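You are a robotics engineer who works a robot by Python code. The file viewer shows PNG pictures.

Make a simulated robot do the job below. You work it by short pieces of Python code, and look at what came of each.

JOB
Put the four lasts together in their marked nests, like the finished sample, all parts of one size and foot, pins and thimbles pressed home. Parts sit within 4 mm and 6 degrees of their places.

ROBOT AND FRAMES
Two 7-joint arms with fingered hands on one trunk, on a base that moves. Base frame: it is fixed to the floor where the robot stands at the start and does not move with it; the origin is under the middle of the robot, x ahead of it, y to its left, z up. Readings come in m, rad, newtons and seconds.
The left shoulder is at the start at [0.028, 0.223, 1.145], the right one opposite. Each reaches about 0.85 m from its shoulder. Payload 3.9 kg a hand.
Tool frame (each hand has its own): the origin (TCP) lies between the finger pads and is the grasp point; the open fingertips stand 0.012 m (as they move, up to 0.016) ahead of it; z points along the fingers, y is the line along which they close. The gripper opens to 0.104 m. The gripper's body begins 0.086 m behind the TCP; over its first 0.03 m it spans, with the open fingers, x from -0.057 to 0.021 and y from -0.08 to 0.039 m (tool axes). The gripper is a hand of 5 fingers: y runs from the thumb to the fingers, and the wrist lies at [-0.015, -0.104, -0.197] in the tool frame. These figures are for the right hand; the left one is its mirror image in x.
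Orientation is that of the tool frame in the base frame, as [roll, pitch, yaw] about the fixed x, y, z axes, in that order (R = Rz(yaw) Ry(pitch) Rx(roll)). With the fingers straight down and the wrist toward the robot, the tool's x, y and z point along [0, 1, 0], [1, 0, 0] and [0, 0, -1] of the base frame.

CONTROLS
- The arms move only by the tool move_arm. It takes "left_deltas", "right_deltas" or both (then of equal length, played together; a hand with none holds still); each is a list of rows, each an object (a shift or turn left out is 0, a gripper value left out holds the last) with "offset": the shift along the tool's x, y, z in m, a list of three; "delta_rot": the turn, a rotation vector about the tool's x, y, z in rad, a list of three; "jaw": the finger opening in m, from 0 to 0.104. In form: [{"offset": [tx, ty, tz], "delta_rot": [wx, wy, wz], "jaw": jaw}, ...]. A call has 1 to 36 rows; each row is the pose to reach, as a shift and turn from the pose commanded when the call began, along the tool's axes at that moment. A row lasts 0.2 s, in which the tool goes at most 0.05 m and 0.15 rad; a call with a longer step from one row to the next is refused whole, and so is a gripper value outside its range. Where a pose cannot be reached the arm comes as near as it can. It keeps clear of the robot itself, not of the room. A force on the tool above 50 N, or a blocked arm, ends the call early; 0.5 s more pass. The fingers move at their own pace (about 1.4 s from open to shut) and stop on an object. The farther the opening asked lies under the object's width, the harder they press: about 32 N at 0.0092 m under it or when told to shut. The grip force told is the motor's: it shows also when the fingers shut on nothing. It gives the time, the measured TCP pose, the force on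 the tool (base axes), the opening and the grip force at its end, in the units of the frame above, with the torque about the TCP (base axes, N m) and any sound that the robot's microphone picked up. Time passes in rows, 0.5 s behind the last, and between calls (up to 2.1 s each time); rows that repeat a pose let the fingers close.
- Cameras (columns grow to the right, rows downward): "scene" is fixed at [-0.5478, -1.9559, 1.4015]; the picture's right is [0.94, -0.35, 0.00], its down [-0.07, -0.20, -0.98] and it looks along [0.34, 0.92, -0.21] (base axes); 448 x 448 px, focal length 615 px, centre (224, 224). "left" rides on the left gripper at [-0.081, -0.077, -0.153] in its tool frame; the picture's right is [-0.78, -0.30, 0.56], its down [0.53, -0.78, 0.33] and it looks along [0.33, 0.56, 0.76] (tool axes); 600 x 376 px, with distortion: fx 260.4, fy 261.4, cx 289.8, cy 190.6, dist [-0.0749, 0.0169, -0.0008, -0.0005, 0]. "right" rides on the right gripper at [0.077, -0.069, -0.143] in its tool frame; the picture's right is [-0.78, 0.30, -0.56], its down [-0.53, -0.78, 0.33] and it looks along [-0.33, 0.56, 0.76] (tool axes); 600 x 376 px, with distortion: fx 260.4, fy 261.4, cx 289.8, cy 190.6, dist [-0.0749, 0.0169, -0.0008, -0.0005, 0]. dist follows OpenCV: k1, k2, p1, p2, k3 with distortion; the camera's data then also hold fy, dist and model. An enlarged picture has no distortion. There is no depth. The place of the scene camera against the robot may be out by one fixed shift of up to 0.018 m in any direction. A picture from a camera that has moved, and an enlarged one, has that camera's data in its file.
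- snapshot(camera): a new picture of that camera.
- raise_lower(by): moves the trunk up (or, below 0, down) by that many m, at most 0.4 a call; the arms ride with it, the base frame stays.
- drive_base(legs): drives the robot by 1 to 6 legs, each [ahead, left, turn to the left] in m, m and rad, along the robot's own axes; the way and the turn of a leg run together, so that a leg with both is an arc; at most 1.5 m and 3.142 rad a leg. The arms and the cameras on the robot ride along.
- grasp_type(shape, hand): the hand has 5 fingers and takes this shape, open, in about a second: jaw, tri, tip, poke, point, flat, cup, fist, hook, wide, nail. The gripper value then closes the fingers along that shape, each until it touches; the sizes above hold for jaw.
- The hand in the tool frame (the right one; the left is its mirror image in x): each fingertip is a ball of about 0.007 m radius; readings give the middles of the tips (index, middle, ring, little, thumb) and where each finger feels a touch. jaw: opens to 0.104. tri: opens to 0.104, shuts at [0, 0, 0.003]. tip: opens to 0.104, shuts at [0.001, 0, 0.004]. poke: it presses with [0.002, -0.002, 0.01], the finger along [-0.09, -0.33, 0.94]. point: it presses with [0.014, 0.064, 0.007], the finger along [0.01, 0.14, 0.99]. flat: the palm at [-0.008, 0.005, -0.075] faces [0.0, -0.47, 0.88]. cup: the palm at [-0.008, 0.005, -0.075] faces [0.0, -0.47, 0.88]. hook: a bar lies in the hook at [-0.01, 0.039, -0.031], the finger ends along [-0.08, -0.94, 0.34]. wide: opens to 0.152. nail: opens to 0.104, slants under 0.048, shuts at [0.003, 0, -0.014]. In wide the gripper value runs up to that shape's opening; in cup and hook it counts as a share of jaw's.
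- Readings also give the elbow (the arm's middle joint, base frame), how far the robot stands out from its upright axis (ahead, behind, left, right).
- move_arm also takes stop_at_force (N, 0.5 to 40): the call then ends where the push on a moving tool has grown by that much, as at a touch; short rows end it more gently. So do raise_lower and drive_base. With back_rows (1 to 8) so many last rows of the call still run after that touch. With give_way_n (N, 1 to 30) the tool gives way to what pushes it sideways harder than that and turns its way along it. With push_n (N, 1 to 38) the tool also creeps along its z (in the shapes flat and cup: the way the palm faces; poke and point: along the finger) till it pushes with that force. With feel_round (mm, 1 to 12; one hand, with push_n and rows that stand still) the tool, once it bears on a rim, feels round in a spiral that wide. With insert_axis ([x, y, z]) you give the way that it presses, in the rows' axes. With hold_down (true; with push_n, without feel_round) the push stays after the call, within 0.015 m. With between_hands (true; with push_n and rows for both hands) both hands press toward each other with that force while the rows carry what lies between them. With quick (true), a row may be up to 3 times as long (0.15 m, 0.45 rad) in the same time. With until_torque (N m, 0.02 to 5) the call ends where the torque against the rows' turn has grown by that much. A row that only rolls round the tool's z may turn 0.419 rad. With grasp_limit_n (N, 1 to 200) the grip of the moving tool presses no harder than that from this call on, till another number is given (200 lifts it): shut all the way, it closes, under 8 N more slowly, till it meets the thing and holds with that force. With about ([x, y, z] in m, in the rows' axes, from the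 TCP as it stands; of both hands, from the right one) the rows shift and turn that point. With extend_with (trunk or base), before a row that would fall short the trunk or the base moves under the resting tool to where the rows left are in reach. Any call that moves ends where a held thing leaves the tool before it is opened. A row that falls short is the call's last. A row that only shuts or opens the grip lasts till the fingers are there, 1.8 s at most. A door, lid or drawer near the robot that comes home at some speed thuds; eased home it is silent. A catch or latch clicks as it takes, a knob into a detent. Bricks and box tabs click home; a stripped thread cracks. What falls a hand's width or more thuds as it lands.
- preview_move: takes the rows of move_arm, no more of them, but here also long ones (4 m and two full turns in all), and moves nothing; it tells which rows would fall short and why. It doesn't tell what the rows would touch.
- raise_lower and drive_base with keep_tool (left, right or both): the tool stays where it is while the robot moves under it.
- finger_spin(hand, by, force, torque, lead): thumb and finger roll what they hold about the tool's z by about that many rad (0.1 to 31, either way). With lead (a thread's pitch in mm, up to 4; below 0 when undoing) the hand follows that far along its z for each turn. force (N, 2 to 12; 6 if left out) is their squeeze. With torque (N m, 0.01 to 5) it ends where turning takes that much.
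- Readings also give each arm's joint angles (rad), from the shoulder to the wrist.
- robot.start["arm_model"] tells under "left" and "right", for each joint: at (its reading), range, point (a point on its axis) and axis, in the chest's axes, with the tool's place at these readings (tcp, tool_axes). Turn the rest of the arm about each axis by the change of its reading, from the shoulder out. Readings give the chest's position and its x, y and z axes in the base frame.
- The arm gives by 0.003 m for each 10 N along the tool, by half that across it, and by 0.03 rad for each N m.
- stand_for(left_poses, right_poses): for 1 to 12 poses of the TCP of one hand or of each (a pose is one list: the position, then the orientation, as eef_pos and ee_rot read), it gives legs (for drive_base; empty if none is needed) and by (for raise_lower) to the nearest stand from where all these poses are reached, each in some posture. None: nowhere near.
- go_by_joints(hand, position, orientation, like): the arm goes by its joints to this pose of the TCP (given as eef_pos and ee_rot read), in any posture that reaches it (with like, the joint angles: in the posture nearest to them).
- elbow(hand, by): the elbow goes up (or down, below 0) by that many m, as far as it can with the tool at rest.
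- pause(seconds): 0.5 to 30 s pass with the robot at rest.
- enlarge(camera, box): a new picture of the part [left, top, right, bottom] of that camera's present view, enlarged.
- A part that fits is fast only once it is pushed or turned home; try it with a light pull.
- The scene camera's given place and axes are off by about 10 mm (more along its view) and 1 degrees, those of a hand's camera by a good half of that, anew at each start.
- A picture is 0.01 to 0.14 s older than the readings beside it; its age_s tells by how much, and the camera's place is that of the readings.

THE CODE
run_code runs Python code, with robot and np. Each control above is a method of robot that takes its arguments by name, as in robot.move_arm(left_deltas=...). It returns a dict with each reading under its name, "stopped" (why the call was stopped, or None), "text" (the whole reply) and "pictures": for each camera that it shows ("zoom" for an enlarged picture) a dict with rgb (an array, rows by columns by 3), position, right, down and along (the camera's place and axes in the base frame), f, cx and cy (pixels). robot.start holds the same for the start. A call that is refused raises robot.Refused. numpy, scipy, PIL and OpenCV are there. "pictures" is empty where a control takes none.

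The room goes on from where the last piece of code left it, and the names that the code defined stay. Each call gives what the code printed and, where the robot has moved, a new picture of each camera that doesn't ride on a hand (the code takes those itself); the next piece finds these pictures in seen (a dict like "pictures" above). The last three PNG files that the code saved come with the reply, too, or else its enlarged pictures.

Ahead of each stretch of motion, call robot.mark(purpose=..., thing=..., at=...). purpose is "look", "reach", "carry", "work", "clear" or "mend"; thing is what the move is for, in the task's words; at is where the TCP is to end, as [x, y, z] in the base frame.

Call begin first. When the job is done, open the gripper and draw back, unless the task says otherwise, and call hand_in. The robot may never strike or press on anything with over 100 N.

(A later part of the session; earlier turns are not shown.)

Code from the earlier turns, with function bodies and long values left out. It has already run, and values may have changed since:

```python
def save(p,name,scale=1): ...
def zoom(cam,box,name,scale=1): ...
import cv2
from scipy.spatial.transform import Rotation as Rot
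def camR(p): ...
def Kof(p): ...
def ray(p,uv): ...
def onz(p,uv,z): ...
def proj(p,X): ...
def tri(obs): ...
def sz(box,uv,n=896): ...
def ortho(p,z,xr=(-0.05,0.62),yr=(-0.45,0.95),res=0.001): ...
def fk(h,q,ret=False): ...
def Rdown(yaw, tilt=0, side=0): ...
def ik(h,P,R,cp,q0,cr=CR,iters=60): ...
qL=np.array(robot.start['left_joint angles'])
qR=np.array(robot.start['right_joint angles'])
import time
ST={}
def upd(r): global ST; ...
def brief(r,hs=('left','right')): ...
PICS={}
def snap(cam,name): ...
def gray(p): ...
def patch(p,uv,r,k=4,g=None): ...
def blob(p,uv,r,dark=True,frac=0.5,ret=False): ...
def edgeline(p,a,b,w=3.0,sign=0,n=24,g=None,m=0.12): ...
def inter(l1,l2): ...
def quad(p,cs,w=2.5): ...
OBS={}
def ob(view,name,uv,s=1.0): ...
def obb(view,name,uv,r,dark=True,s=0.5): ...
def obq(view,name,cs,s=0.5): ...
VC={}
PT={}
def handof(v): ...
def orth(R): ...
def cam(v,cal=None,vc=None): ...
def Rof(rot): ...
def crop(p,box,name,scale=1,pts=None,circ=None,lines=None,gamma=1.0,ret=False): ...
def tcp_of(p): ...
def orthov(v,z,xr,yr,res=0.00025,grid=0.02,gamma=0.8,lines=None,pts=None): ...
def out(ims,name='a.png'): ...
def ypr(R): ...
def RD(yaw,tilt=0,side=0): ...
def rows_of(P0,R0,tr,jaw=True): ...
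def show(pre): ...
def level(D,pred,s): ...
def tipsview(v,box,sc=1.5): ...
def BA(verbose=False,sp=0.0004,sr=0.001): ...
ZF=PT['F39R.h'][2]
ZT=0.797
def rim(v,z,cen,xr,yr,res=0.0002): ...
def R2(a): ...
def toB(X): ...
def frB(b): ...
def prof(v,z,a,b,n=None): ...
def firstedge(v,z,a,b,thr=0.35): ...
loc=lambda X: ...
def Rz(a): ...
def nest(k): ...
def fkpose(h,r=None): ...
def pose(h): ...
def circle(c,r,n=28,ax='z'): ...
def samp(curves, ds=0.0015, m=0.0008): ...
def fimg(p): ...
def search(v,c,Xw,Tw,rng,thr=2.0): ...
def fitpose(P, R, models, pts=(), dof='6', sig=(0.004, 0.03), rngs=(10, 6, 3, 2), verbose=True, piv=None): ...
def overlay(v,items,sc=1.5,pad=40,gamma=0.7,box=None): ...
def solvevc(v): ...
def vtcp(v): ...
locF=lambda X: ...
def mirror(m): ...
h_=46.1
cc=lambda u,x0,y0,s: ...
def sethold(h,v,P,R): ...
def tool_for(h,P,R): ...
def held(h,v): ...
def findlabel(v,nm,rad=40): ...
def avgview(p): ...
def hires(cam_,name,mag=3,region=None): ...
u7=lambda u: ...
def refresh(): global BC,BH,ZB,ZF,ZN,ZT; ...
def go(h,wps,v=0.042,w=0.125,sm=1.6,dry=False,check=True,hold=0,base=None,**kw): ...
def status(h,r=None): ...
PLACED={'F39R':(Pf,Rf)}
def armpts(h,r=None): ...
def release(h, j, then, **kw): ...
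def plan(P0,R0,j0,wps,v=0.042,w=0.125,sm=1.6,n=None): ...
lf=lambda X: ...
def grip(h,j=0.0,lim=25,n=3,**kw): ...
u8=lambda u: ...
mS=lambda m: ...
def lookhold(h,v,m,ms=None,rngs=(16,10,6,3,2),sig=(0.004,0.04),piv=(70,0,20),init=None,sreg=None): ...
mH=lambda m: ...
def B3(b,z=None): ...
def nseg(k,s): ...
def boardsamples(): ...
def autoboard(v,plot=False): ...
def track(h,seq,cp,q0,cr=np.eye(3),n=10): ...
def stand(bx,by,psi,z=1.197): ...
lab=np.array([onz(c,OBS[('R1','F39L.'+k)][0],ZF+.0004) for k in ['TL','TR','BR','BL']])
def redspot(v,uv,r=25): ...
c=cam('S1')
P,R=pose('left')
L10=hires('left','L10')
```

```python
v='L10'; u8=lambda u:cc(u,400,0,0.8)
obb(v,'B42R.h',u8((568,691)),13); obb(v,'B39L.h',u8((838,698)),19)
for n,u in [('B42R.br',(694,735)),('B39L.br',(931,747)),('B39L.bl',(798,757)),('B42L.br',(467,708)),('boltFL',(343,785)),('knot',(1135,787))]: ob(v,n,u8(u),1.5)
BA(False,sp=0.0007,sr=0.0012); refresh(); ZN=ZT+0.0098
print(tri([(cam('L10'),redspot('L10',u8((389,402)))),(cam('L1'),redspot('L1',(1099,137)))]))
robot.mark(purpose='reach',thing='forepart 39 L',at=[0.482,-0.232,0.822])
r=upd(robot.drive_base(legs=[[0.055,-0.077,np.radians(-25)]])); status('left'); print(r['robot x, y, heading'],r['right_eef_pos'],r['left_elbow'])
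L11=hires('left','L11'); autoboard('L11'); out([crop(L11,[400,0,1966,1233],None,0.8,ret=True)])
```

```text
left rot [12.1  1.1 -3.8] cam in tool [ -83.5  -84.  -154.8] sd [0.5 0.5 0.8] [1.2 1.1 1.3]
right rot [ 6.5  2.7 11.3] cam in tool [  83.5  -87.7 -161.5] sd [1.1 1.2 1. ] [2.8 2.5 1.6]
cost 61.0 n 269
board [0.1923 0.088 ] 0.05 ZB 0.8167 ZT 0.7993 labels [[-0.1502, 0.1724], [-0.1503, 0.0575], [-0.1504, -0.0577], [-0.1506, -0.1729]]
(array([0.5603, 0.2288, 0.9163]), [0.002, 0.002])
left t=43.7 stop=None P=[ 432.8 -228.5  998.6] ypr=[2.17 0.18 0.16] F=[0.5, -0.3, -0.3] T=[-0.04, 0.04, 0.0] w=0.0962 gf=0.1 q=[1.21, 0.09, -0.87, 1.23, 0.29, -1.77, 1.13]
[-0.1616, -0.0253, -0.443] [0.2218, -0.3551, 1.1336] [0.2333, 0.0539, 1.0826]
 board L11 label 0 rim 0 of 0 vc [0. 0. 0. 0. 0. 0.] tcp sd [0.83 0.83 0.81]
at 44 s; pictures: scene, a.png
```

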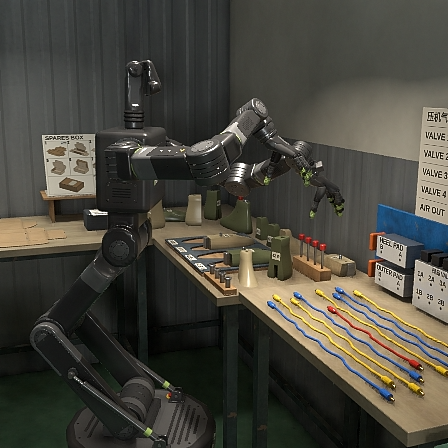

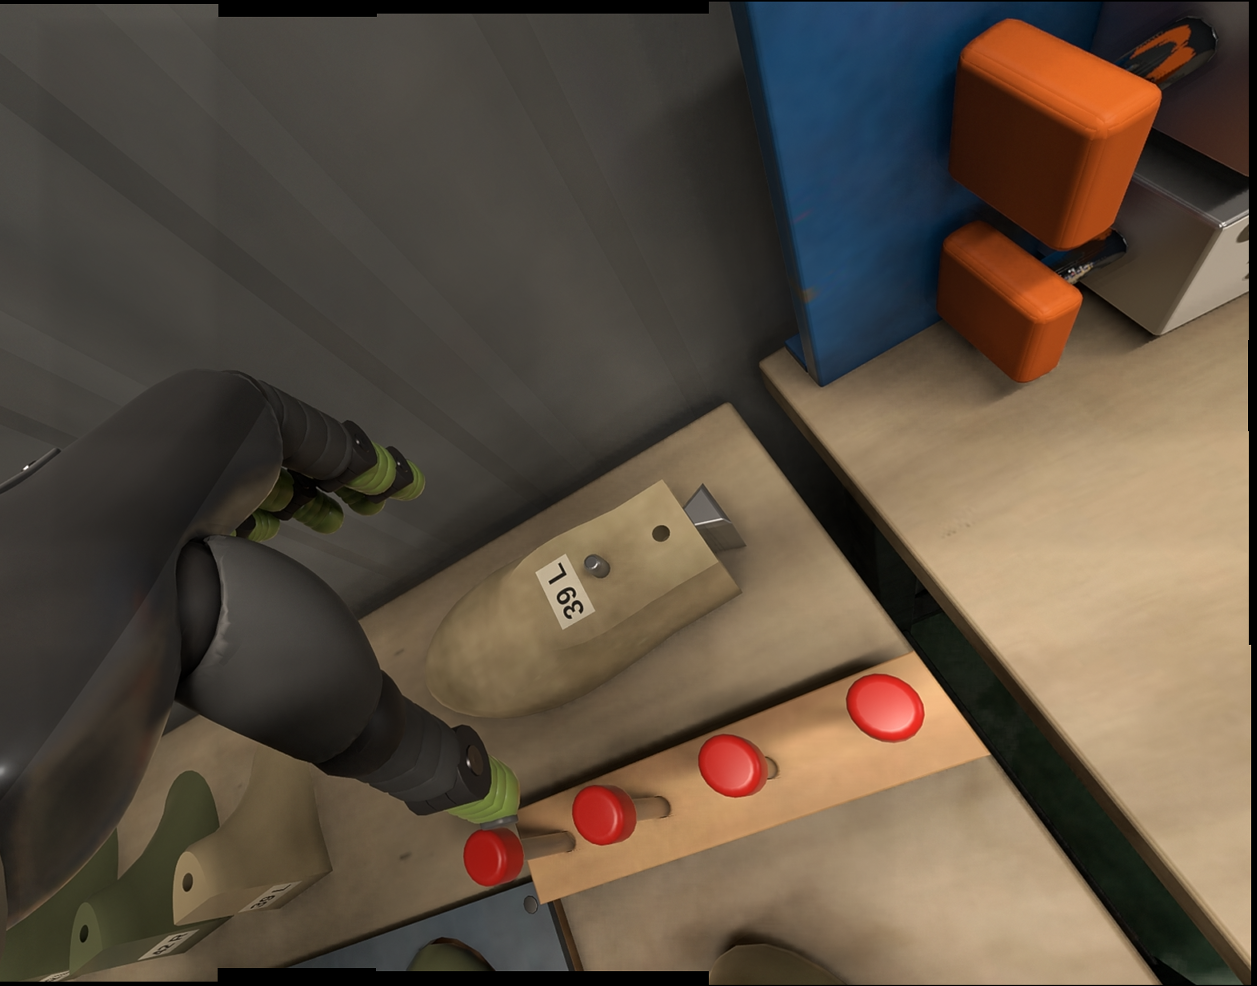

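```python
v='L11'
obb(v,'F39L.h',u8((661,533)),11); obb(v,'B39L.h',u8((188,882)),11); obb(v,'B42R.h',u8((84,934)),11); obq(v,'F39L.',[u8(u) for u in [(565,629),(536,570),(565,555),(596,611)]])
for n,u in [('F39L.st',(592,562)),('boltFR',(531,904)),('B39L.br',(331,871)),('knot',(405,856))]: ob(v,n,u8(u),1.5)
for n,u in [('pin1',(486,858)),('pin2',(599,815)),('pin3',(729,765)),('pin4',(886,707))]: ob(v,n,u8(u),2.5)
BA(False,sp=0.0007,sr=0.0012); refresh(); ZN=ZT+0.0098; show(('pin','F39L')); print(VC['L11']*1000)
c=cam('L11'); hole=onz(c,OBS[(v,'F39L.h')][0],ZF); lab=np.array([onz(c,OBS[(v,'F39L.'+k)][0],ZF+.0004) for k in ['TL','TR','BR','BL']]); th=np.arctan2(*(lab.mean(0)-hole)[1::-1]); O=np.r_[hole[:2]-R2(th)@[0.015,0],ZT]
lf=lambda X:(Rz(th).T@(X-O)*1000).round(1)
print(np.degrees(th),O,[lf(onz(c,u8(u),z)).tolist() for u,z in [((663,480),ZF),((719,561),ZF),((742,593),ZT),((620,513),ZF),((650,604),ZF),((620,664),ZT+.006),((560,699),ZT+.008)]],lf(lab.mean(0)))
```

```text
left rot [12.2  1.1 -3.5] cam in tool [ -83.5  -84.  -154.7] sd [0.5 0.5 0.8] [1.  1.  1.1]
right rot [ 6.3  3.1 11.2] cam in tool [  83.6  -87.8 -161.6] sd [1. 1. 1.] [2.4 2.2 1.6]
cost 67.8 n 292
board [0.1923 0.0878] 0.03 ZB 0.8166 ZT 0.7992 labels [[-0.1503, 0.1725], [-0.1504, 0.0576], [-0.1504, -0.0577], [-0.1506, -0.1729]]
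F39L.BL [ 460.7 -238.4  846.3]; F39L.BR [ 496.8 -236.5  846.2]; F39L.TL [ 459.8 -218.3  846.2]; F39L.TR [ 495.8 -216.5  846.1]; F39L.h [ 481.4 -285.3  845.3]; F39L.st [ 479.4 -250.2  858.3]; pin1 [ 369.5 -180.   920.8]; pin2 [ 369.4 -228.8  921.5]; pin3 [ 369.6 -276.   921.4]; pin4 [ 369.5 -324.1  921.6]
[-0.1154  0.1917  0.2291  0.1497  0.1068  0.7327]
92.95321270807221 [ 0.4823 -0.3003  0.7992] [[-0.4, -24.3, 46.1], [-0.6, 27.0, 46.1], [0.1, 32.1, 0.0], [27.0, -21.3, 46.1], [37.4, 28.8, 46.1], [73.8, 36.4, 6.0], [113.3, 38.4, 8.0]] [73.1 -0.  46.5]
at 44 s; pictures: none, as the robot has not moved
```

```python
print(np.array(ST['left_fingertips'])*1000)
def mkF(hx,yr,yl,yb,lx): return [circle((hx,0,h_),4.45),[(0,yr,h_),(0,yl,h_)],[(lx,-18,46.5),(lx,18,46.5)],[(lx,-18,46.5),(lx+7,-18,46.5)],[(lx,18,46.5),(lx+5,18,46.5)],[(0,yl,h_),(0,yb,0)],[(0,yl,h_),(20,yl+0.2,h_)],[(0,yr,h_),(20,yr+0.6,h_)],[(0,yb,0),(0,13,0)]]
mF39L=mkF(15.1,-25.3,26.8,31.5,63.2)
Pf,Rf=fitpose(O,Rz(th),{'L11':mF39L+[[(83.2,-18,46.5),(83.2,18,46.5)]]},dof='xyt',rngs=(4,2))
G=Pf+Rf@[0.072,-0.003,0.022]; yw=np.degrees(th)-90; print(G)
r=go('left',[(G+[-0.004,0,0.10],RD(yw),0.090),(G+[0,0,0.045],None,None,0.025)],base='L11'); print(np.array(ST['left_fingertips'])*1000,ST['left_elbow'])
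L12=hires('left','L12'); 
Pf2,Rf2=fitpose(Pf,Rf,{'L12':mH(mF39L)},rngs=(12,6,3,2),sig=(0.004,0.004,0.001,0.002,0.002,0.01))
out([overlay('L12',[(Pf2,Rf2,mF39L)],0.8,box=[500,250,1700,1233])])
```

```text
[[ -5.6  50.    4.7]
 [ 11.3  54.5   4. ]
 [ 28.6  53.8  -0.8]
 [ 43.9  54.2 -17.4]
 [  0.3 -54.6   3. ]]
 pose [ 482.3 -300.5  799.2] rpy [-0.   -0.   93.06] sd [0.14 0.07 0.  ] [0.   0.   0.19]
   L11 0:28/28(0.2) 1:34/34(0.3) 2:23/23(-0.1) 3:4/4(-0.3) 4:3/3(-0.1) 5:22/30(0.5) 6:13/13(0.6) 7:12/13(-0.6) 8:12/12(0.9) 9:23/23(-0.3)
[ 0.4815 -0.2284  0.8212]
left t=45.2 stop=None P=[ 481.4 -229.   865.2] ypr=[3.01 0.09 0.13] F=[-0.1, 0.3, 0.0] T=[-0.01, 0.0, 0.02] w=0.0896 gf=0.1 q=[1.1, 0.03, -0.9, 0.86, 0.2, -1.38, 1.14]
   err mm [-0.1 -0.6 -1. ] deg [0.13 0.09 0.06]
[[ -6.   52.7   4. ]
 [ 11.3  51.9   4.6]
 [ 28.2  52.1  -0.2]
 [ 41.7  51.4 -16.3]
 [ -0.3 -52.8   2.9]] [0.2141, 0.0407, 1.051]
 pose [ 481.9 -301.   799.1] rpy [-0.01 -0.04 92.89] sd [0.17 0.11 0.29] [0.1  0.11 0.12]
   L12 0:28/28(0.1) 1:34/34(0.2) 2:23/23(0.1) 3:4/4(0.1) 4:3/3(0.1) 5:29/30(-0.3) 6:13/13(0.3) 7:2/12(1.4)
at 45 s; pictures: scene, a.png
```

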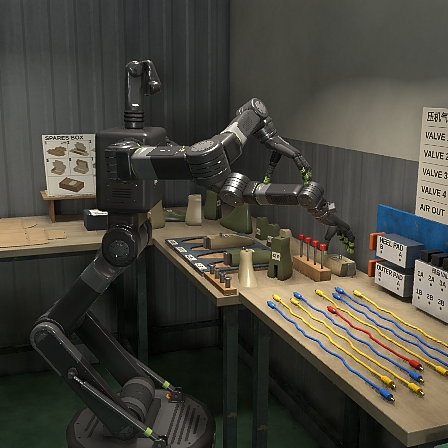

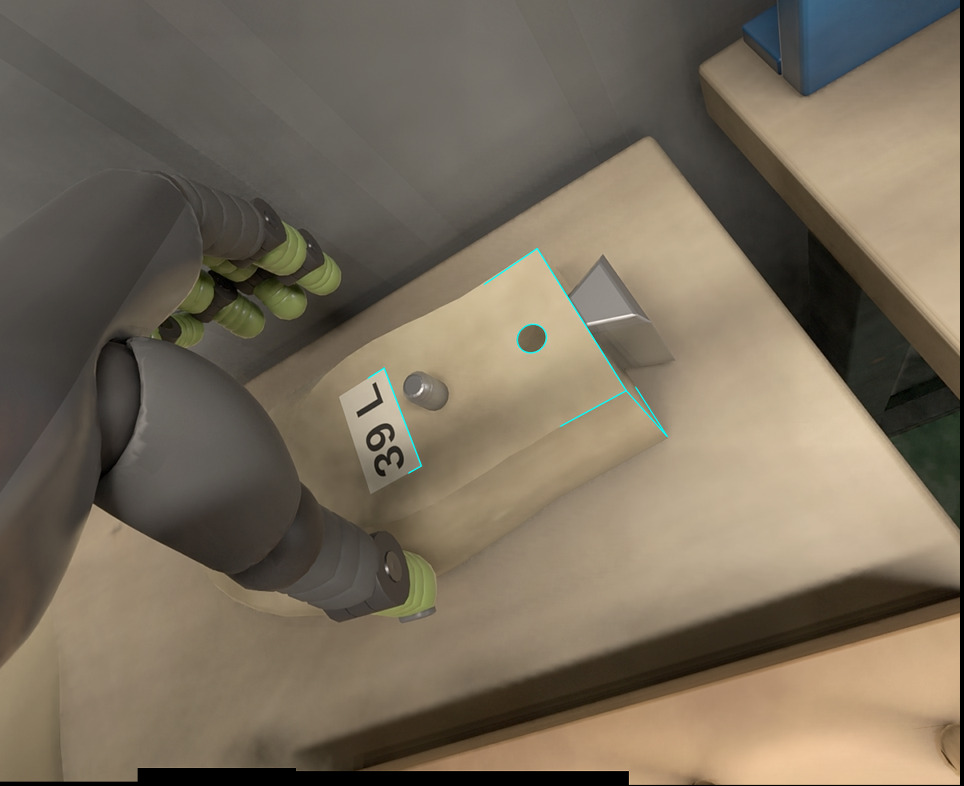

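```python
G=Pf2+Rf2@[0.072,-0.0035,0.022]
r=go('left',[(G,RD(yw),None,0.012)],base='L12',stop_at_force=6)
if r['stopped'] is None and np.linalg.norm(r['left_wrist_force'])<3: r=grip('left',n=4)
L13=hires('left','L13')
Pf,Rf=fitpose(Pf2,Rf2,{'L13':mH(mF39L)},rngs=(20,14,8,4,2),sig=(0.004,0.004,0.001,0.01,0.01,0.03),piv=(70,0,20)); sethold('left','L13',Pf,Rf)
out([overlay('L13',[(Pf,Rf,mF39L)],1,box=[600,400,1400,1150])])
```

```text
left t=47.5 stop=None P=[ 482.6 -227.5  822.1] ypr=[ 2.96 -0.23 -0.45] F=[0.3, 0.6, 0.2] T=[0.0, -0.03, -0.01] w=0.0896 gf=0.0 q=[1.05, 0.01, -0.91, 0.77, 0.16, -1.26, 1.17]
   err mm [0.8 1.4 0.9] deg [-0.43 -0.25  0.01]
left t=49.3 stop=None P=[ 481.1 -228.4  822.4] ypr=[ 2.97  0.   -0.33] F=[-1.3, -0.1, 1.4] T=[0.02, 0.11, 0.0] w=0.0711 gf=24.8 q=[1.05, 0.01, -0.91, 0.77, 0.16, -1.26, 1.16]
   left_mean force: [-0.51, 0.0, 0.35] | left_touch: [[-0.0061, 0.0372, 0.0049], [0.0112, 0.0381, 0.0047], [0.0278, 0.0372, 0.0013], -, [0.0007, -0.0392, 0.0038]]
   tips [[-6.8, 41.4, 4.4], [10.8, 41.3, 4.6], [28.5, 43.0, 0.9], [42.3, 40.5, -12.3], [-0.7, -44.3, 2.7]]
 pose [ 483.5 -300.3  798.7] rpy [-0.16 -0.36 93.98] sd [0.27 0.09 0.18] [0.15 0.36 0.12]
   L13 0:27/28(-0.0) 1:34/34(0.1) 2:23/23(0.1) 3:4/4(0.4) 4:3/3(0.3) 5:19/30(0.0) 6:13/13(0.3) 7:12/12(0.5)
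 hold [-71.8  -1.4  24.1]
at 49 s; pictures: scene, a.png
```

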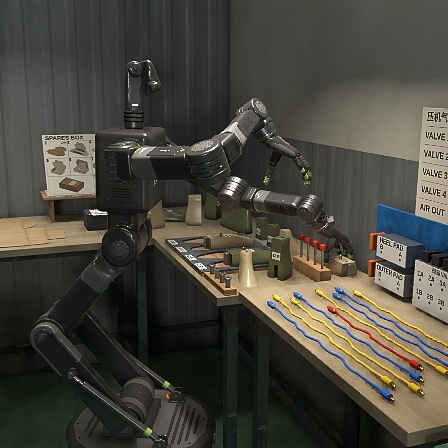

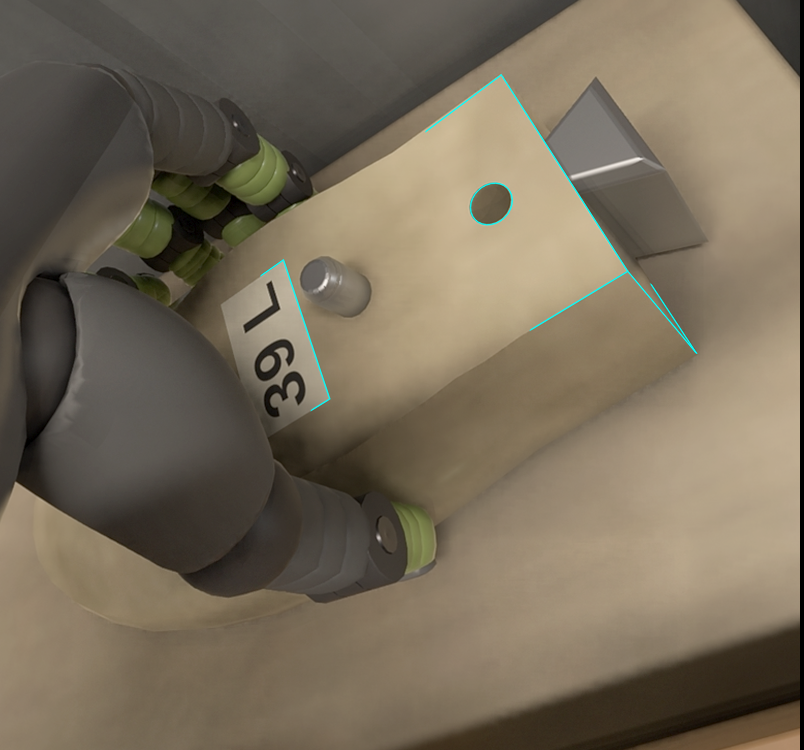

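```python
Pn,Rn=nest('39L'); Tp,Tr=tool_for('left',Pn,Rn); print(Tp,ypr(Tr))
robot.mark(purpose='carry',thing='forepart 39 L to its nest',at=Tp.tolist())
P,R=pose('left')
r=go('left',[(P+[-0.003,0,0.04],None,None,0.02),(P+[-0.006,0.0,0.09],None,None,0.035),((0.455,-0.11,0.97),RD(-14),None,0.04),((0.235,0.235,0.935),Tr,None,0.04),(Tp+[0,0,0.06],None,None,0.03),(Tp+[0,0,0.03],None,None,0.02)]); print(ST['left_elbow'])
Pf,Rf=lookhold('left','L14',mH(mF39L),mS(mF39L),rngs=(24,16,10,6,3,2),sig=(0.004,0.06)); print('pred',held('left','L14')[0],'nest',Pn)
out([overlay('L14',[(Pf,Rf,mF39L)],0.8,box=[600,400,1500,1150]),overlay('SL14',[(Pf,Rf,mF39L)],1.4,box=[0,0,448,448])])
```

```text
[0.2201 0.2577 0.8322] [-90.9632   0.1251  -0.6969]
left t=55.1 stop=None P=[221.5 257.5 861.8] ypr=[-90.96   0.14  -0.36] F=[-0.3, 0.0, -5.0] T=[0.03, 0.02, -0.02] w=0.0674 gf=25.0 q=[0.62, 1.88, -1.33, 2.0, 2.46, -0.66, -1.68]
   left_touch: [[-0.0052, 0.0379, 0.0049], [0.0105, 0.0375, 0.0052], [0.0286, 0.0379, 0.0015], -, [0.0013, -0.0373, 0.0039]]
   err mm [ 1.4 -0.1 -0.4] deg [ 0.01 -0.34 -0.  ]
[0.0485, 0.4745, 1.269]
 board L14 label 255 rim 183 of 439 vc [-0.5  0.1  0.1  0.3 -0.4  0.1] tcp sd [0.14 0.14 0.26]
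 pose [150.3 260.6 838. ] rpy [ 0.18  0.94 -0.82] sd [0.08 0.25 0.16] [0.34 0.15 0.11]
   L14 0:21/28(0.3) 1:34/34(0.1) 2:23/23(0.0) 3:4/4(0.1) 4:3/3(0.2) 5:14/30(-1.3) 6:13/13(0.3) 7:11/12(-0.6)
   SL14 0:28/28(0.0) 1:34/34(0.0) 2:13/13(-0.1)
pred [0.1501 0.26   0.8383] nest [0.148  0.2603 0.809 ]
at 55 s; pictures: scene, a.png
```

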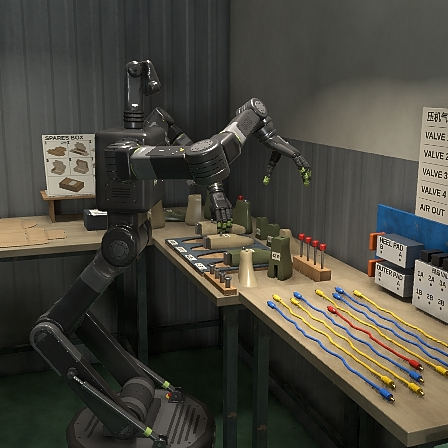

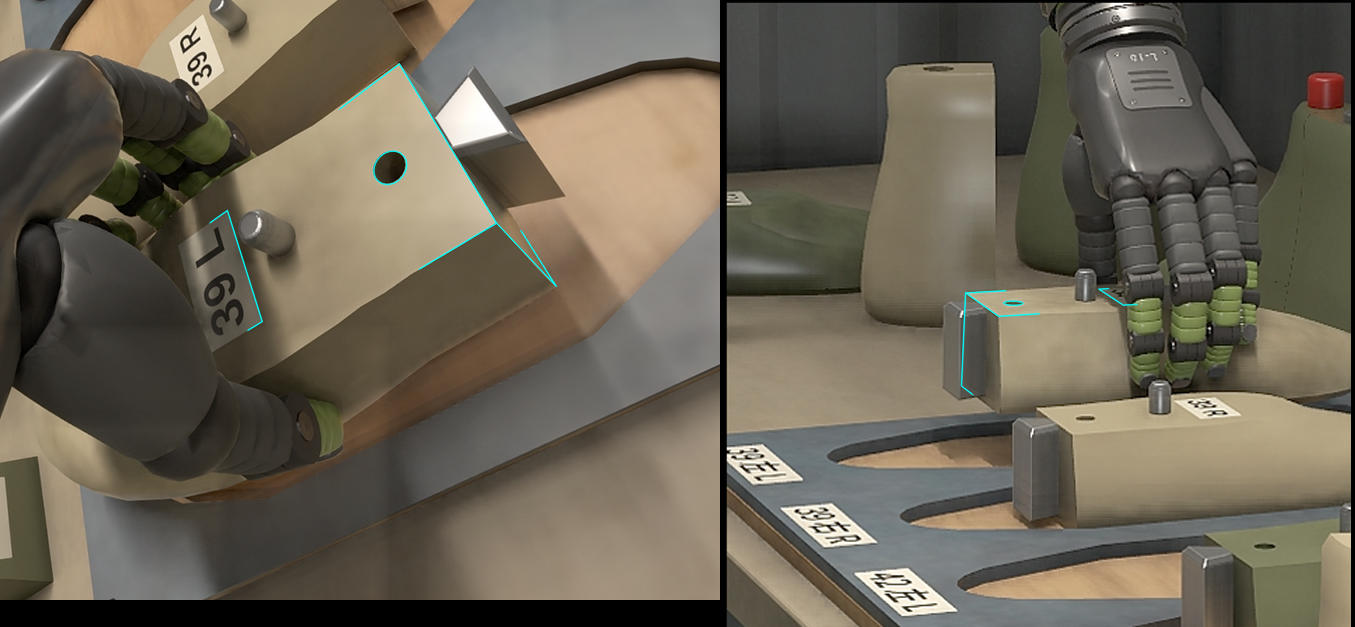

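```python
sethold('left','L14',Pf,Rf); Tp,Tr=tool_for('left',Pn,Rn)
r=go('left',[(Tp+[0,0,0.011],Tr,None,0.012),(Tp+[0,0,-0.002],None,None,0.004)],w=0.04,base='L14',stop_at_force=9)
Pf,Rf=lookhold('left','L15',mH(mF39L),mS(mF39L)); print(Pn)
out([overlay('L15',[(Pf,Rf,mF39L)],0.7,box=[600,400,1500,1150])])
```

```text
hold [-71.6  -2.   24.4]
left t=56.8 stop=None P=[218.8 257.9 833.7] ypr=[-90.38  -0.04   0.45] F=[-0.4, 1.0, 1.5] T=[-0.09, -0.01, -0.02] w=0.0674 gf=25.1 q=[0.63, 1.83, -1.4, 1.98, 2.48, -0.59, -1.75]
   left_touch: [[-0.0057, 0.0375, 0.0048], [0.0125, 0.0377, 0.0052], [0.0267, 0.0378, 0.0019], -, [0.0001, -0.0394, 0.0041]]
   err mm [-0.5 -0.2  1.5] deg [ 0.03  0.16 -0.27]
 board L15 label 191 rim 195 of 388 vc [ 0.1 -0.1 -0.7 -0.1 -0.   0.7] tcp sd [0.13 0.13 0.24]
 pose [147.  260.1 809. ] rpy [ 0.05 -0.43  0.41] sd [0.07 0.32 0.19] [0.4  0.14 0.13]
   L15 0:22/28(0.2) 1:34/34(0.1) 2:23/23(0.7) 3:4/4(0.7) 4:3/3(0.7) 5:30/30(-0.3) 6:13/13(0.2) 7:12/12(0.4)
   SL15 0:28/28(0.0) 1:34/34(-0.1) 2:13/13(0.1)
[0.148  0.2603 0.809 ]
at 57 s; pictures: scene, a.png
```

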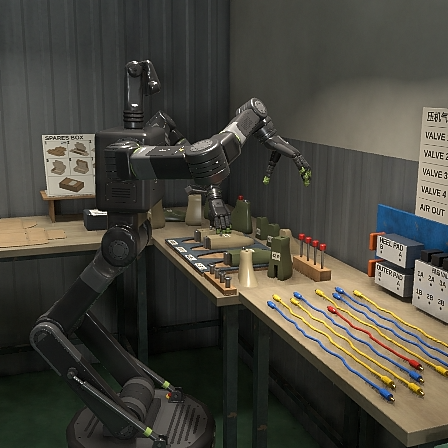

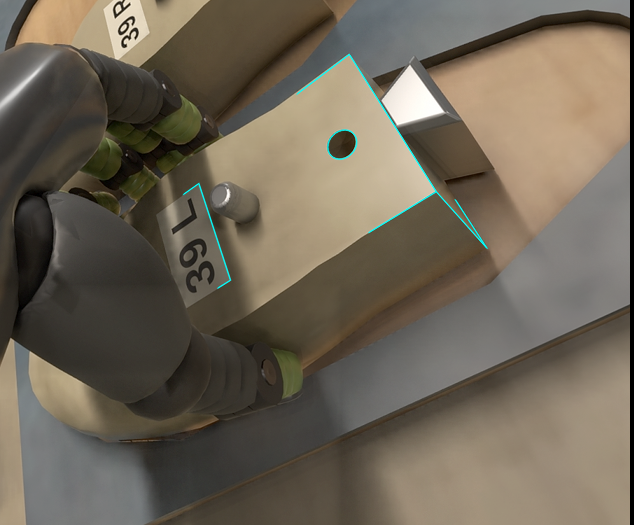

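```python
PLACED['F39L']=(Pf,Rf)
P,R=pose('left')
robot.mark(purpose='clear',thing='forepart 39 L',at=[0.30,0.25,1.0])
r=release('left',0.086,[(P+[0,0,0.06],None,None,0.03),((0.30,0.25,1.0),RD(-112),None)])
R3=hires('right','R3'); autoboard('R3'); L16=hires('left','L16'); autoboard('L16')
def around(v,X,half,sc,gamma=0.6,**k):
    u=proj(cam(v),X)[0]; return crop(cam(v),[int(u[0]-half),int(u[1]-half),int(u[0]+half),int(u[1]+half)],None,sc,gamma=gamma,ret=True,**k),(max(0,int(u[0]-half)),max(0,int(u[1]-half)),sc)
Xh=PT['H42R.h']-[0.01,0,0.065]; ims=[]; 
for v,hf,sc in [('S1',160,2.5),('R3',200,2),('L16',130,3)]:
    im,b=around(v,Xh,hf,sc); ims.append(im); print(v,b)
out(ims)
```

```text
left t=60.7 stop=None P=[297.3 249.4 998.3] ypr=[-111.66   -0.32   -0.11] F=[0.5, 0.3, 0.5] T=[0.01, -0.05, 0.01] w=0.0867 gf=0.0 q=[0.72, 1.72, -0.8, 1.74, 2.32, -1.4, -1.54]
   err mm [-2.7 -0.6 -1.7] elbow [0.0809, 0.4696, 1.2324]
 board R3 label 0 rim 31 of 31 vc [-0.  -0.  -0.   0.1 -0.  -0.1] tcp sd [0.84 0.38 0.81]
 board L16 label 376 rim 263 of 641 vc [-0.5  0.5 -0.4 -0.6 -1.2  0.1] tcp sd [0.27 0.16 0.29]
S1 (676, 330, 2.5)
R3 (204, 574, 2)
L16 (581, 229, 3)
at 61 s; pictures: scene
```

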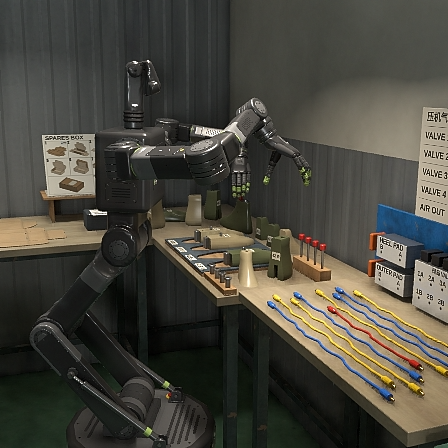

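```python
out(ims[:2],'a.png'); out([crop(R3,[0,300,1000,1233],None,0.8,gamma=0.7,ret=True),ims[2]],'b.png')
```

```text
at 61 s; pictures: a.png, b.png
```

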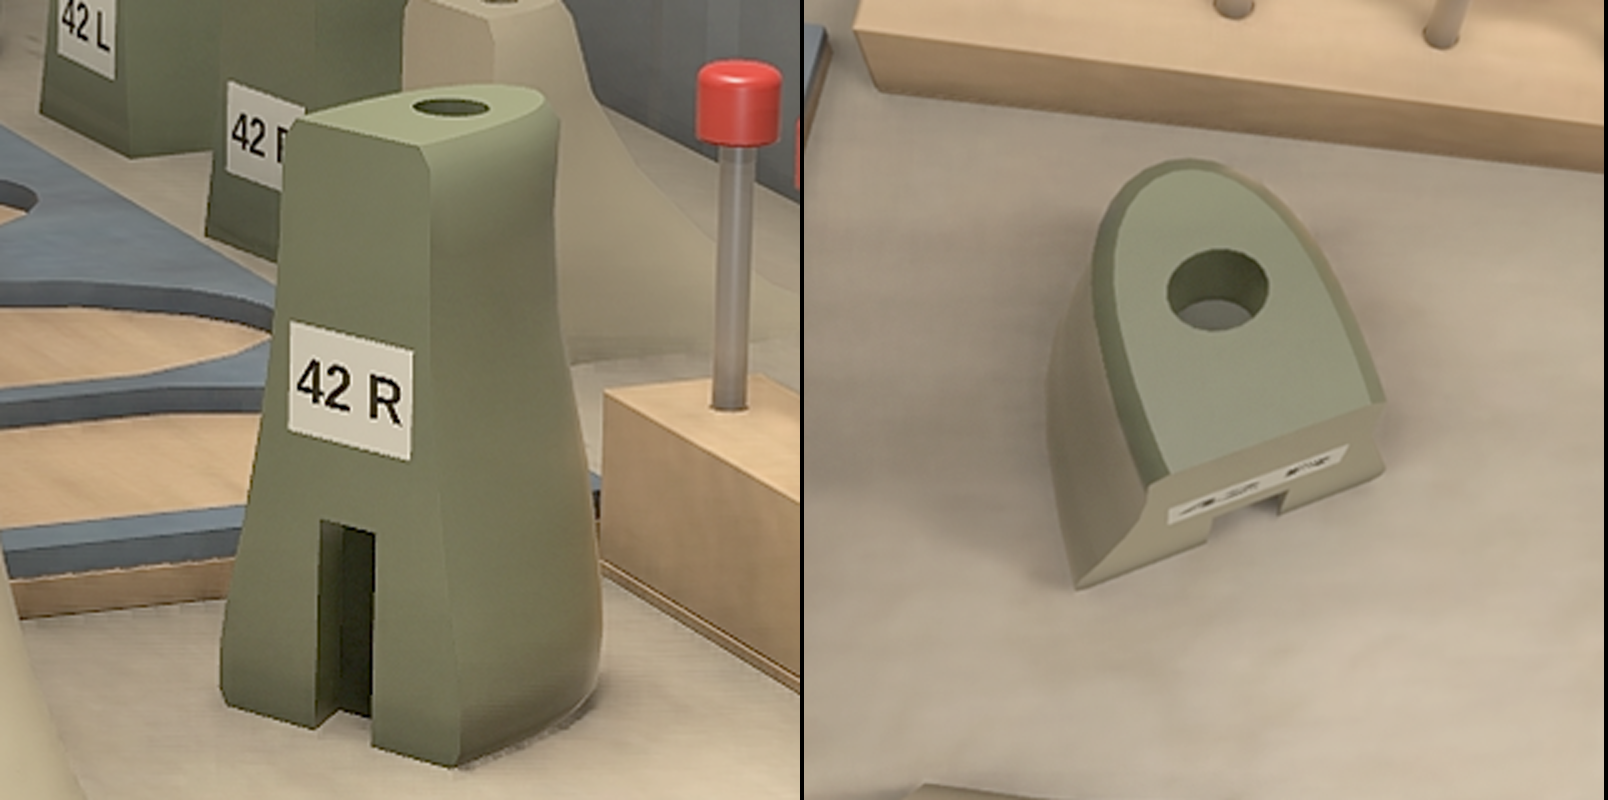

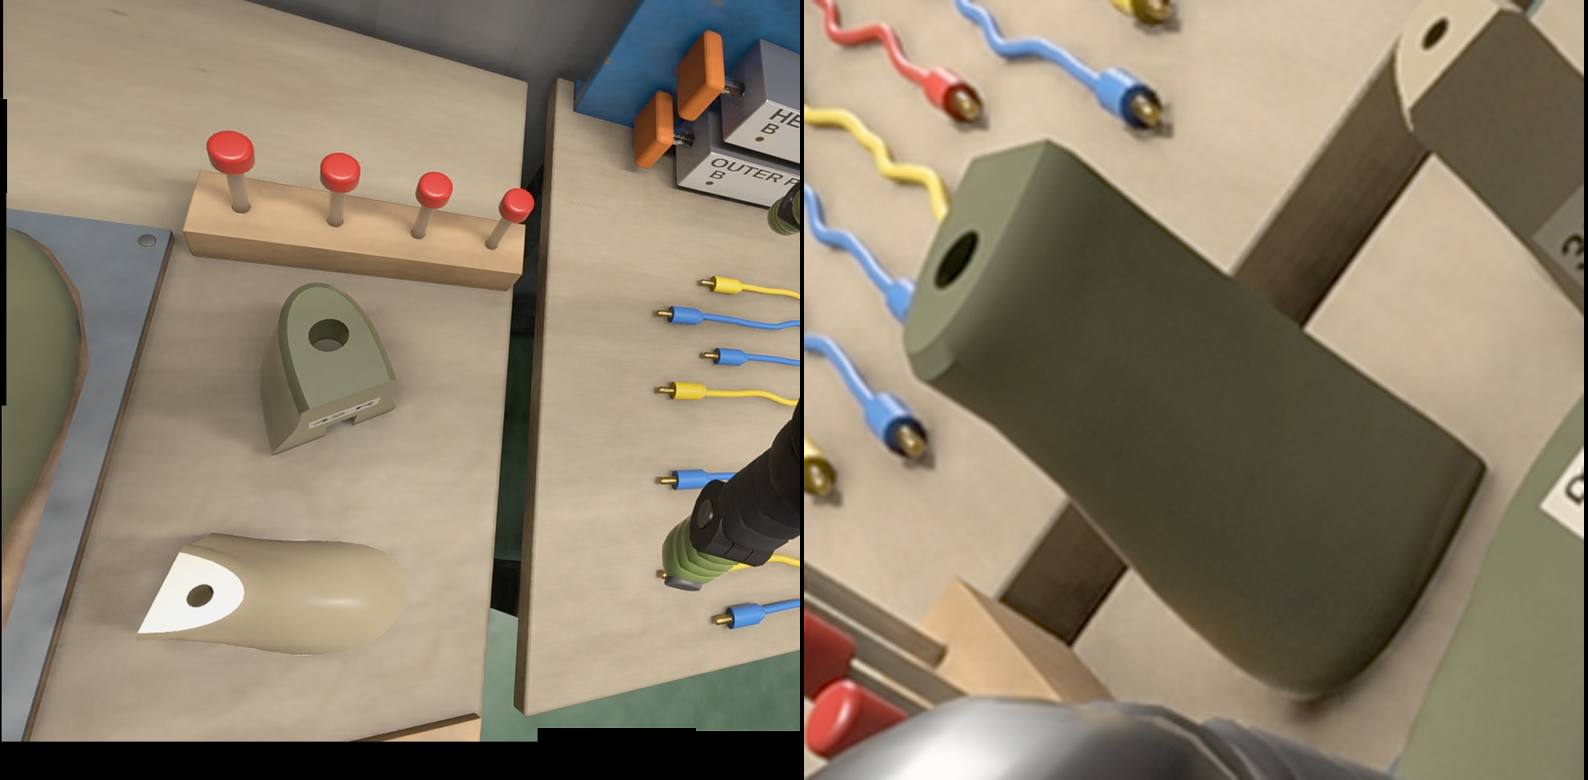

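```python
v='R3'; ur=lambda u:cc((u[0]-804,u[1]),204,574,2); us=lambda u:cc(u,676,330,2.5); ub=lambda u:cc(u,0,300,0.8)
obb(v,'H42R.h',ur((1218,290)),24); obq(v,'H42R.',[ur(u) for u in [(1170,509),(1349,445),(1342,462),(1168,524)]],1.0)
for n,a,b in [('tr',(1171,473),(297,120)),('cr',(1147,490),(286,139)),('tl',(1371,403),(420,146)),('cl',(1386,402),(429,166)),('bl',(1076,590),(226,704)),('br',(1383,474),(456,766)),('sbr',(1208,542),(315,728)),('sbl',(1279,516),(372,746)),('str',(1215,517),(320,519)),('stl',(1289,490),(376,532))]:
    ob(v,'H42R.'+n,ur(a),1.0); ob('S1','H42R.'+n,us(b),1.0)
obb(v,'B39R.h',ub((200,595)),15); ob(v,'boltFR',ub((147,240)),1.5)
for n,u in [('pin1',(230,145)),('pin2',(341,166)),('pin3',(436,184)),('pin4',(518,200))]: ob(v,n,ub(u),2.5)
ul=lambda u:cc((u[0]-804,u[1]),581,229,3)
obb('L16','H42R.h',ul((956,259)),9); obb('L16','B39R.h',ul((1435,34)),6)
for nm in ('N39R.','N42L.','N42R.','N39L.'):
    for vv in ('L14','L16'):
        q=findlabel(vv,nm)
        if q is not None:
            for k,u in zip(['TL','TR','BR','BL'],q): ob(vv,nm+k,u,0.5)
t=time.time(); BA(False,sp=0.0007,sr=0.0012); refresh(); ZN=ZT+0.0098; print(time.time()-t); show(('B39R','pin'))
fp=np.array([PT['H42R.'+k] for k in ['TL','TR','BR','BL','tr','cr','tl','cl','bl','br','sbr','sbl','str','stl']]); u_,s_,vt=np.linalg.svd(fp[:,:2]-fp[:,:2].mean(0)); nrm=vt[1]*np.sign(vt[1]@(fp[:,:2].mean(0)-PT['H42R.h'][:2])); thH=np.arctan2(nrm[1],nrm[0])
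OH=np.r_[PT['H42R.h'][:2]+nrm*(nrm@(fp[:,:2].mean(0)-PT['H42R.h'][:2])),ZT]; lf=lambda X:(Rz(thH).T@(X-OH)*1000).round(1)
print(np.degrees(thH),OH); print({k:lf(PT['H42R.'+k]).tolist() for k in ['h','TL','TR','BR','BL','tr','cr','tl','cl','bl','br','sbr','sbl','str','stl']})
_,cs_,ax=blob(R3,OBS[('R3','H42R.h')][0],24,ret=True); print('hole r',np.linalg.norm(np.array([onz(cam('R3'),u,PT['H42R.h'][2]) for u in cs_])-PT['H42R.h'],axis=1).mean())
print([lf(onz(cam('R3'),ur(u),PT['H42R.h'][2])).tolist() for u in [(1140,400),(1116,320),(1112,265),(1120,215),(1145,180),(1185,166),(1235,181),(1285,228),(1328,300)]])
```

```text
left rot [12.1  1.  -3. ] cam in tool [ -83.4  -84.1 -154.7] sd [0.4 0.4 0.7] [0.9 0.9 1. ]
right rot [ 5.9  2.9 11.5] cam in tool [  83.5  -87.6 -161.7] sd [0.8 0.9 0.9] [2.  1.9 1.4]
cost 88.6 n 373
board [0.1922 0.088 ] -0.01 ZB 0.8165 ZT 0.7991 labels [[-0.1503, 0.1724], [-0.1503, 0.0575], [-0.1504, -0.0576], [-0.1505, -0.1726]]
8.041430950164795
B39R.h [ 158.5 -205.7  888.3]; pin1 [ 369.3 -179.9  920.9]; pin2 [ 369.2 -228.4  921.4]; pin3 [ 369.4 -275.8  921.5]; pin4 [ 369.2 -323.7  921.5]
-155.400272818446 [ 0.242  -0.2495  0.7991]
{'h': [-31.5, -0.0, 135.3], 'TL': [0.3, -16.7, 90.4], 'TR': [0.0, 17.5, 90.4], 'BR': [0.0, 17.3, 66.2], 'BL': [0.1, -16.6, 66.2], 'tr': [-0.3, -16.5, 134.7], 'cr': [0.3, -20.3, 129.8], 'tl': [-0.4, 17.5, 135.1], 'cl': [-0.1, 20.5, 131.4], 'bl': [-0.5, -34.3, 0.6], 'br': [0.0, 33.3, 2.0], 'sbr': [0.1, -7.2, 1.1], 'sbl': [0.1, 8.8, 0.7], 'str': [0.2, -7.1, 48.1], 'stl': [0.1, 8.2, 48.4]}
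hole r 0.008153037704515281
[[-15.2, -17.2, 135.3], [-31.2, -16.5, 135.3], [-41.7, -14.3, 135.3], [-50.9, -10.5, 135.3], [-56.5, -4.9, 135.3], [-57.4, 2.0, 135.3], [-51.9, 9.0, 135.3], [-39.9, 14.2, 135.3], [-23.1, 16.7, 135.3]]
at 61 s; pictures: none, as the robot has not moved
```

```python
OH=OH+Rz(thH)@[0,0.0004,0]; RH=Rz(thH); lf=lambda X:(RH.T@(X-OH)*1000).round(1)
def onplane(c,uv,P,n):
    o,d=ray(c,uv); return o+d*((P-o)@n)/(d@n)
c=cam('S1')
print([lf(onplane(c,us(u),OH,RH[:,0]))[1:].tolist() for u in [(286,139),(280,230),(275,300),(262,420),(245,530),(230,620),(221,686),(226,704)]])
print([lf(onplane(c,us(u),OH,RH[:,0]))[1:].tolist() for u in [(429,166),(430,260),(432,350),(438,470),(447,590),(456,690),(461,745),(456,766)]])
# face ortho from the scene and right cameras
def faceortho(v,P,R,yr=(-45,45),zr=(-5,145),res=0.2,x=0):
    ys=np.arange(yr[0],yr[1],res); zs=np.arange(zr[1],zr[0],-res); Y,Z=np.meshgrid(ys,zs); X=P+np.c_[np.full(Y.size,x),Y.ravel(),Z.ravel()]@R.T/1000; uv=proj(cam(v),X).astype(np.float32)
    im=cv2.remap(PICS[v]['rgb'],uv[:,0].reshape(Y.shape),uv[:,1].reshape(Y.shape),cv2.INTER_CUBIC); im=np.ascontiguousarray((255*(im/255.)**0.6).astype(np.uint8))
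    for y in range(-40,41,10):
        for z in range(0,int(zr[1]),10): cv2.drawMarker(im,(int((y-yr[0])/res),int((zr[1]-z)/res)),(255,255,0),cv2.MARKER_CROSS,5,1)
    return im
out([faceortho('S1',OH,RH)])
GH=np.array([-0.024,0,0.118]); G=OH+RH@GH; ywH=np.degrees(thH)+90; print(G,ywH)
cp=np.array(ST['chest position']); cr=orth(np.array(ST['chest axes']).T)
s,qs=track('right',[((0.12,-0.085,0.93),90),((0.12,-0.085,1.0),90),((0.2,-0.2,1.02),10),(G+[0,0,0.08],ywH),(G,ywH)],cp,qL,cr); print(s,np.round(qs,2)); print(ST['right_joint angles'])
```

```text
[[-19.7, 130.1], [-20.8, 109.7], [-21.8, 94.0], [-24.7, 66.7], [-28.8, 41.1], [-32.6, 19.9], [-34.8, 4.4], [-33.2, 0.7]]
[[20.1, 131.4], [21.0, 111.1], [22.2, 91.6], [24.7, 65.7], [28.0, 39.9], [31.2, 18.4], [33.0, 6.6], [31.8, 1.6]]
[ 0.264  -0.2398  0.9171] -65.40027281844601
0.55/1.07 0.53/1.14 0.37/1.19 0.37/1.28 0.38/1.22 [[ 1.17  0.35 -1.35  1.96  1.53 -1.21 -0.51]
 [ 1.39  0.36 -1.36  1.99  1.72 -1.18 -0.44]
 [ 1.56  0.55 -1.46  2.13  1.06 -1.3   1.01]
 [ 1.89  0.11 -1.91  1.66  1.32 -1.63  2.22]
 [ 1.68  0.11 -1.93  1.63  1.13 -1.62  2.27]]
[1.67, 0.675, -1.213, 1.916, -1.99, 1.693, -2.007]
at 61 s; pictures: a.png
```

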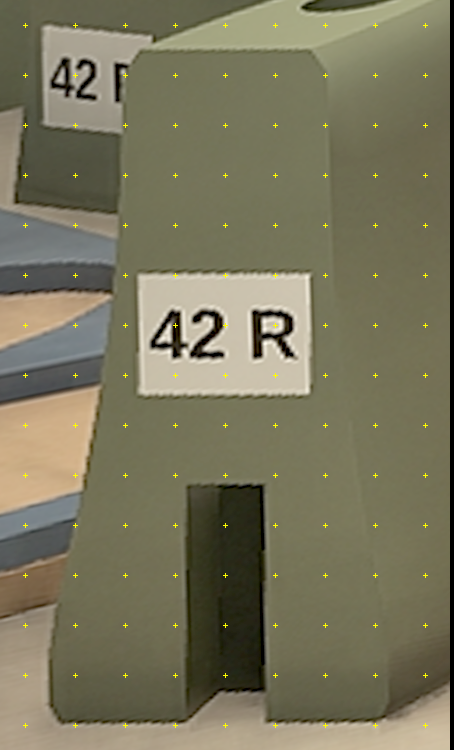

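```python
def eul(R): return Rot.from_matrix(R).as_euler('xyz').tolist()
robot.mark(purpose='reach',thing='heel 42 R',at=G.tolist())
r=upd(robot.grasp_type(shape='tri',hand='right')); print(np.array(r['right_fingertips'])*1000,r['right_grip_width'])
try:
    r=upd(robot.go_by_joints(hand='right',position=(G+[0,0,0.11]).tolist(),orientation=eul(RD(ywH)),like=[1.89,0.11,-1.91,1.66,1.32,-1.63,2.22])); status('right'); print(r['right_elbow'])
except robot.Refused as e: print('refused',e)
R4=hires('right','R4'); autoboard('R4'); out([crop(R4,[0,0,1566,1233],None,0.8,gamma=0.8,ret=True)])
```

```text
[[  8.1  57.1   3.4]
 [ -9.5  58.5   3.5]
 [-25.   -7.  -49.1]
 [-36.8  -9.3 -56.1]
 [  0.3 -58.6   2.1]] 0.102
right t=68.9 stop=None P=[ 264.9 -238.6 1025.9] ypr=[-65.38   0.13  -0.11] F=[0.1, -0.6, 0.5] T=[0.02, 0.01, 0.02] w=0.1020 gf=0.2 q=[1.91, 0.14, -1.85, 1.66, 1.34, -1.69, 2.18]
[0.0335, -0.3931, 1.2939]
 board R4 label 0 rim 24 of 24 vc [ 0.5 -0.4  0.6  0.5  0.7  0. ] tcp sd [0.84 0.26 0.81]
at 69 s; pictures: scene, a.png
```

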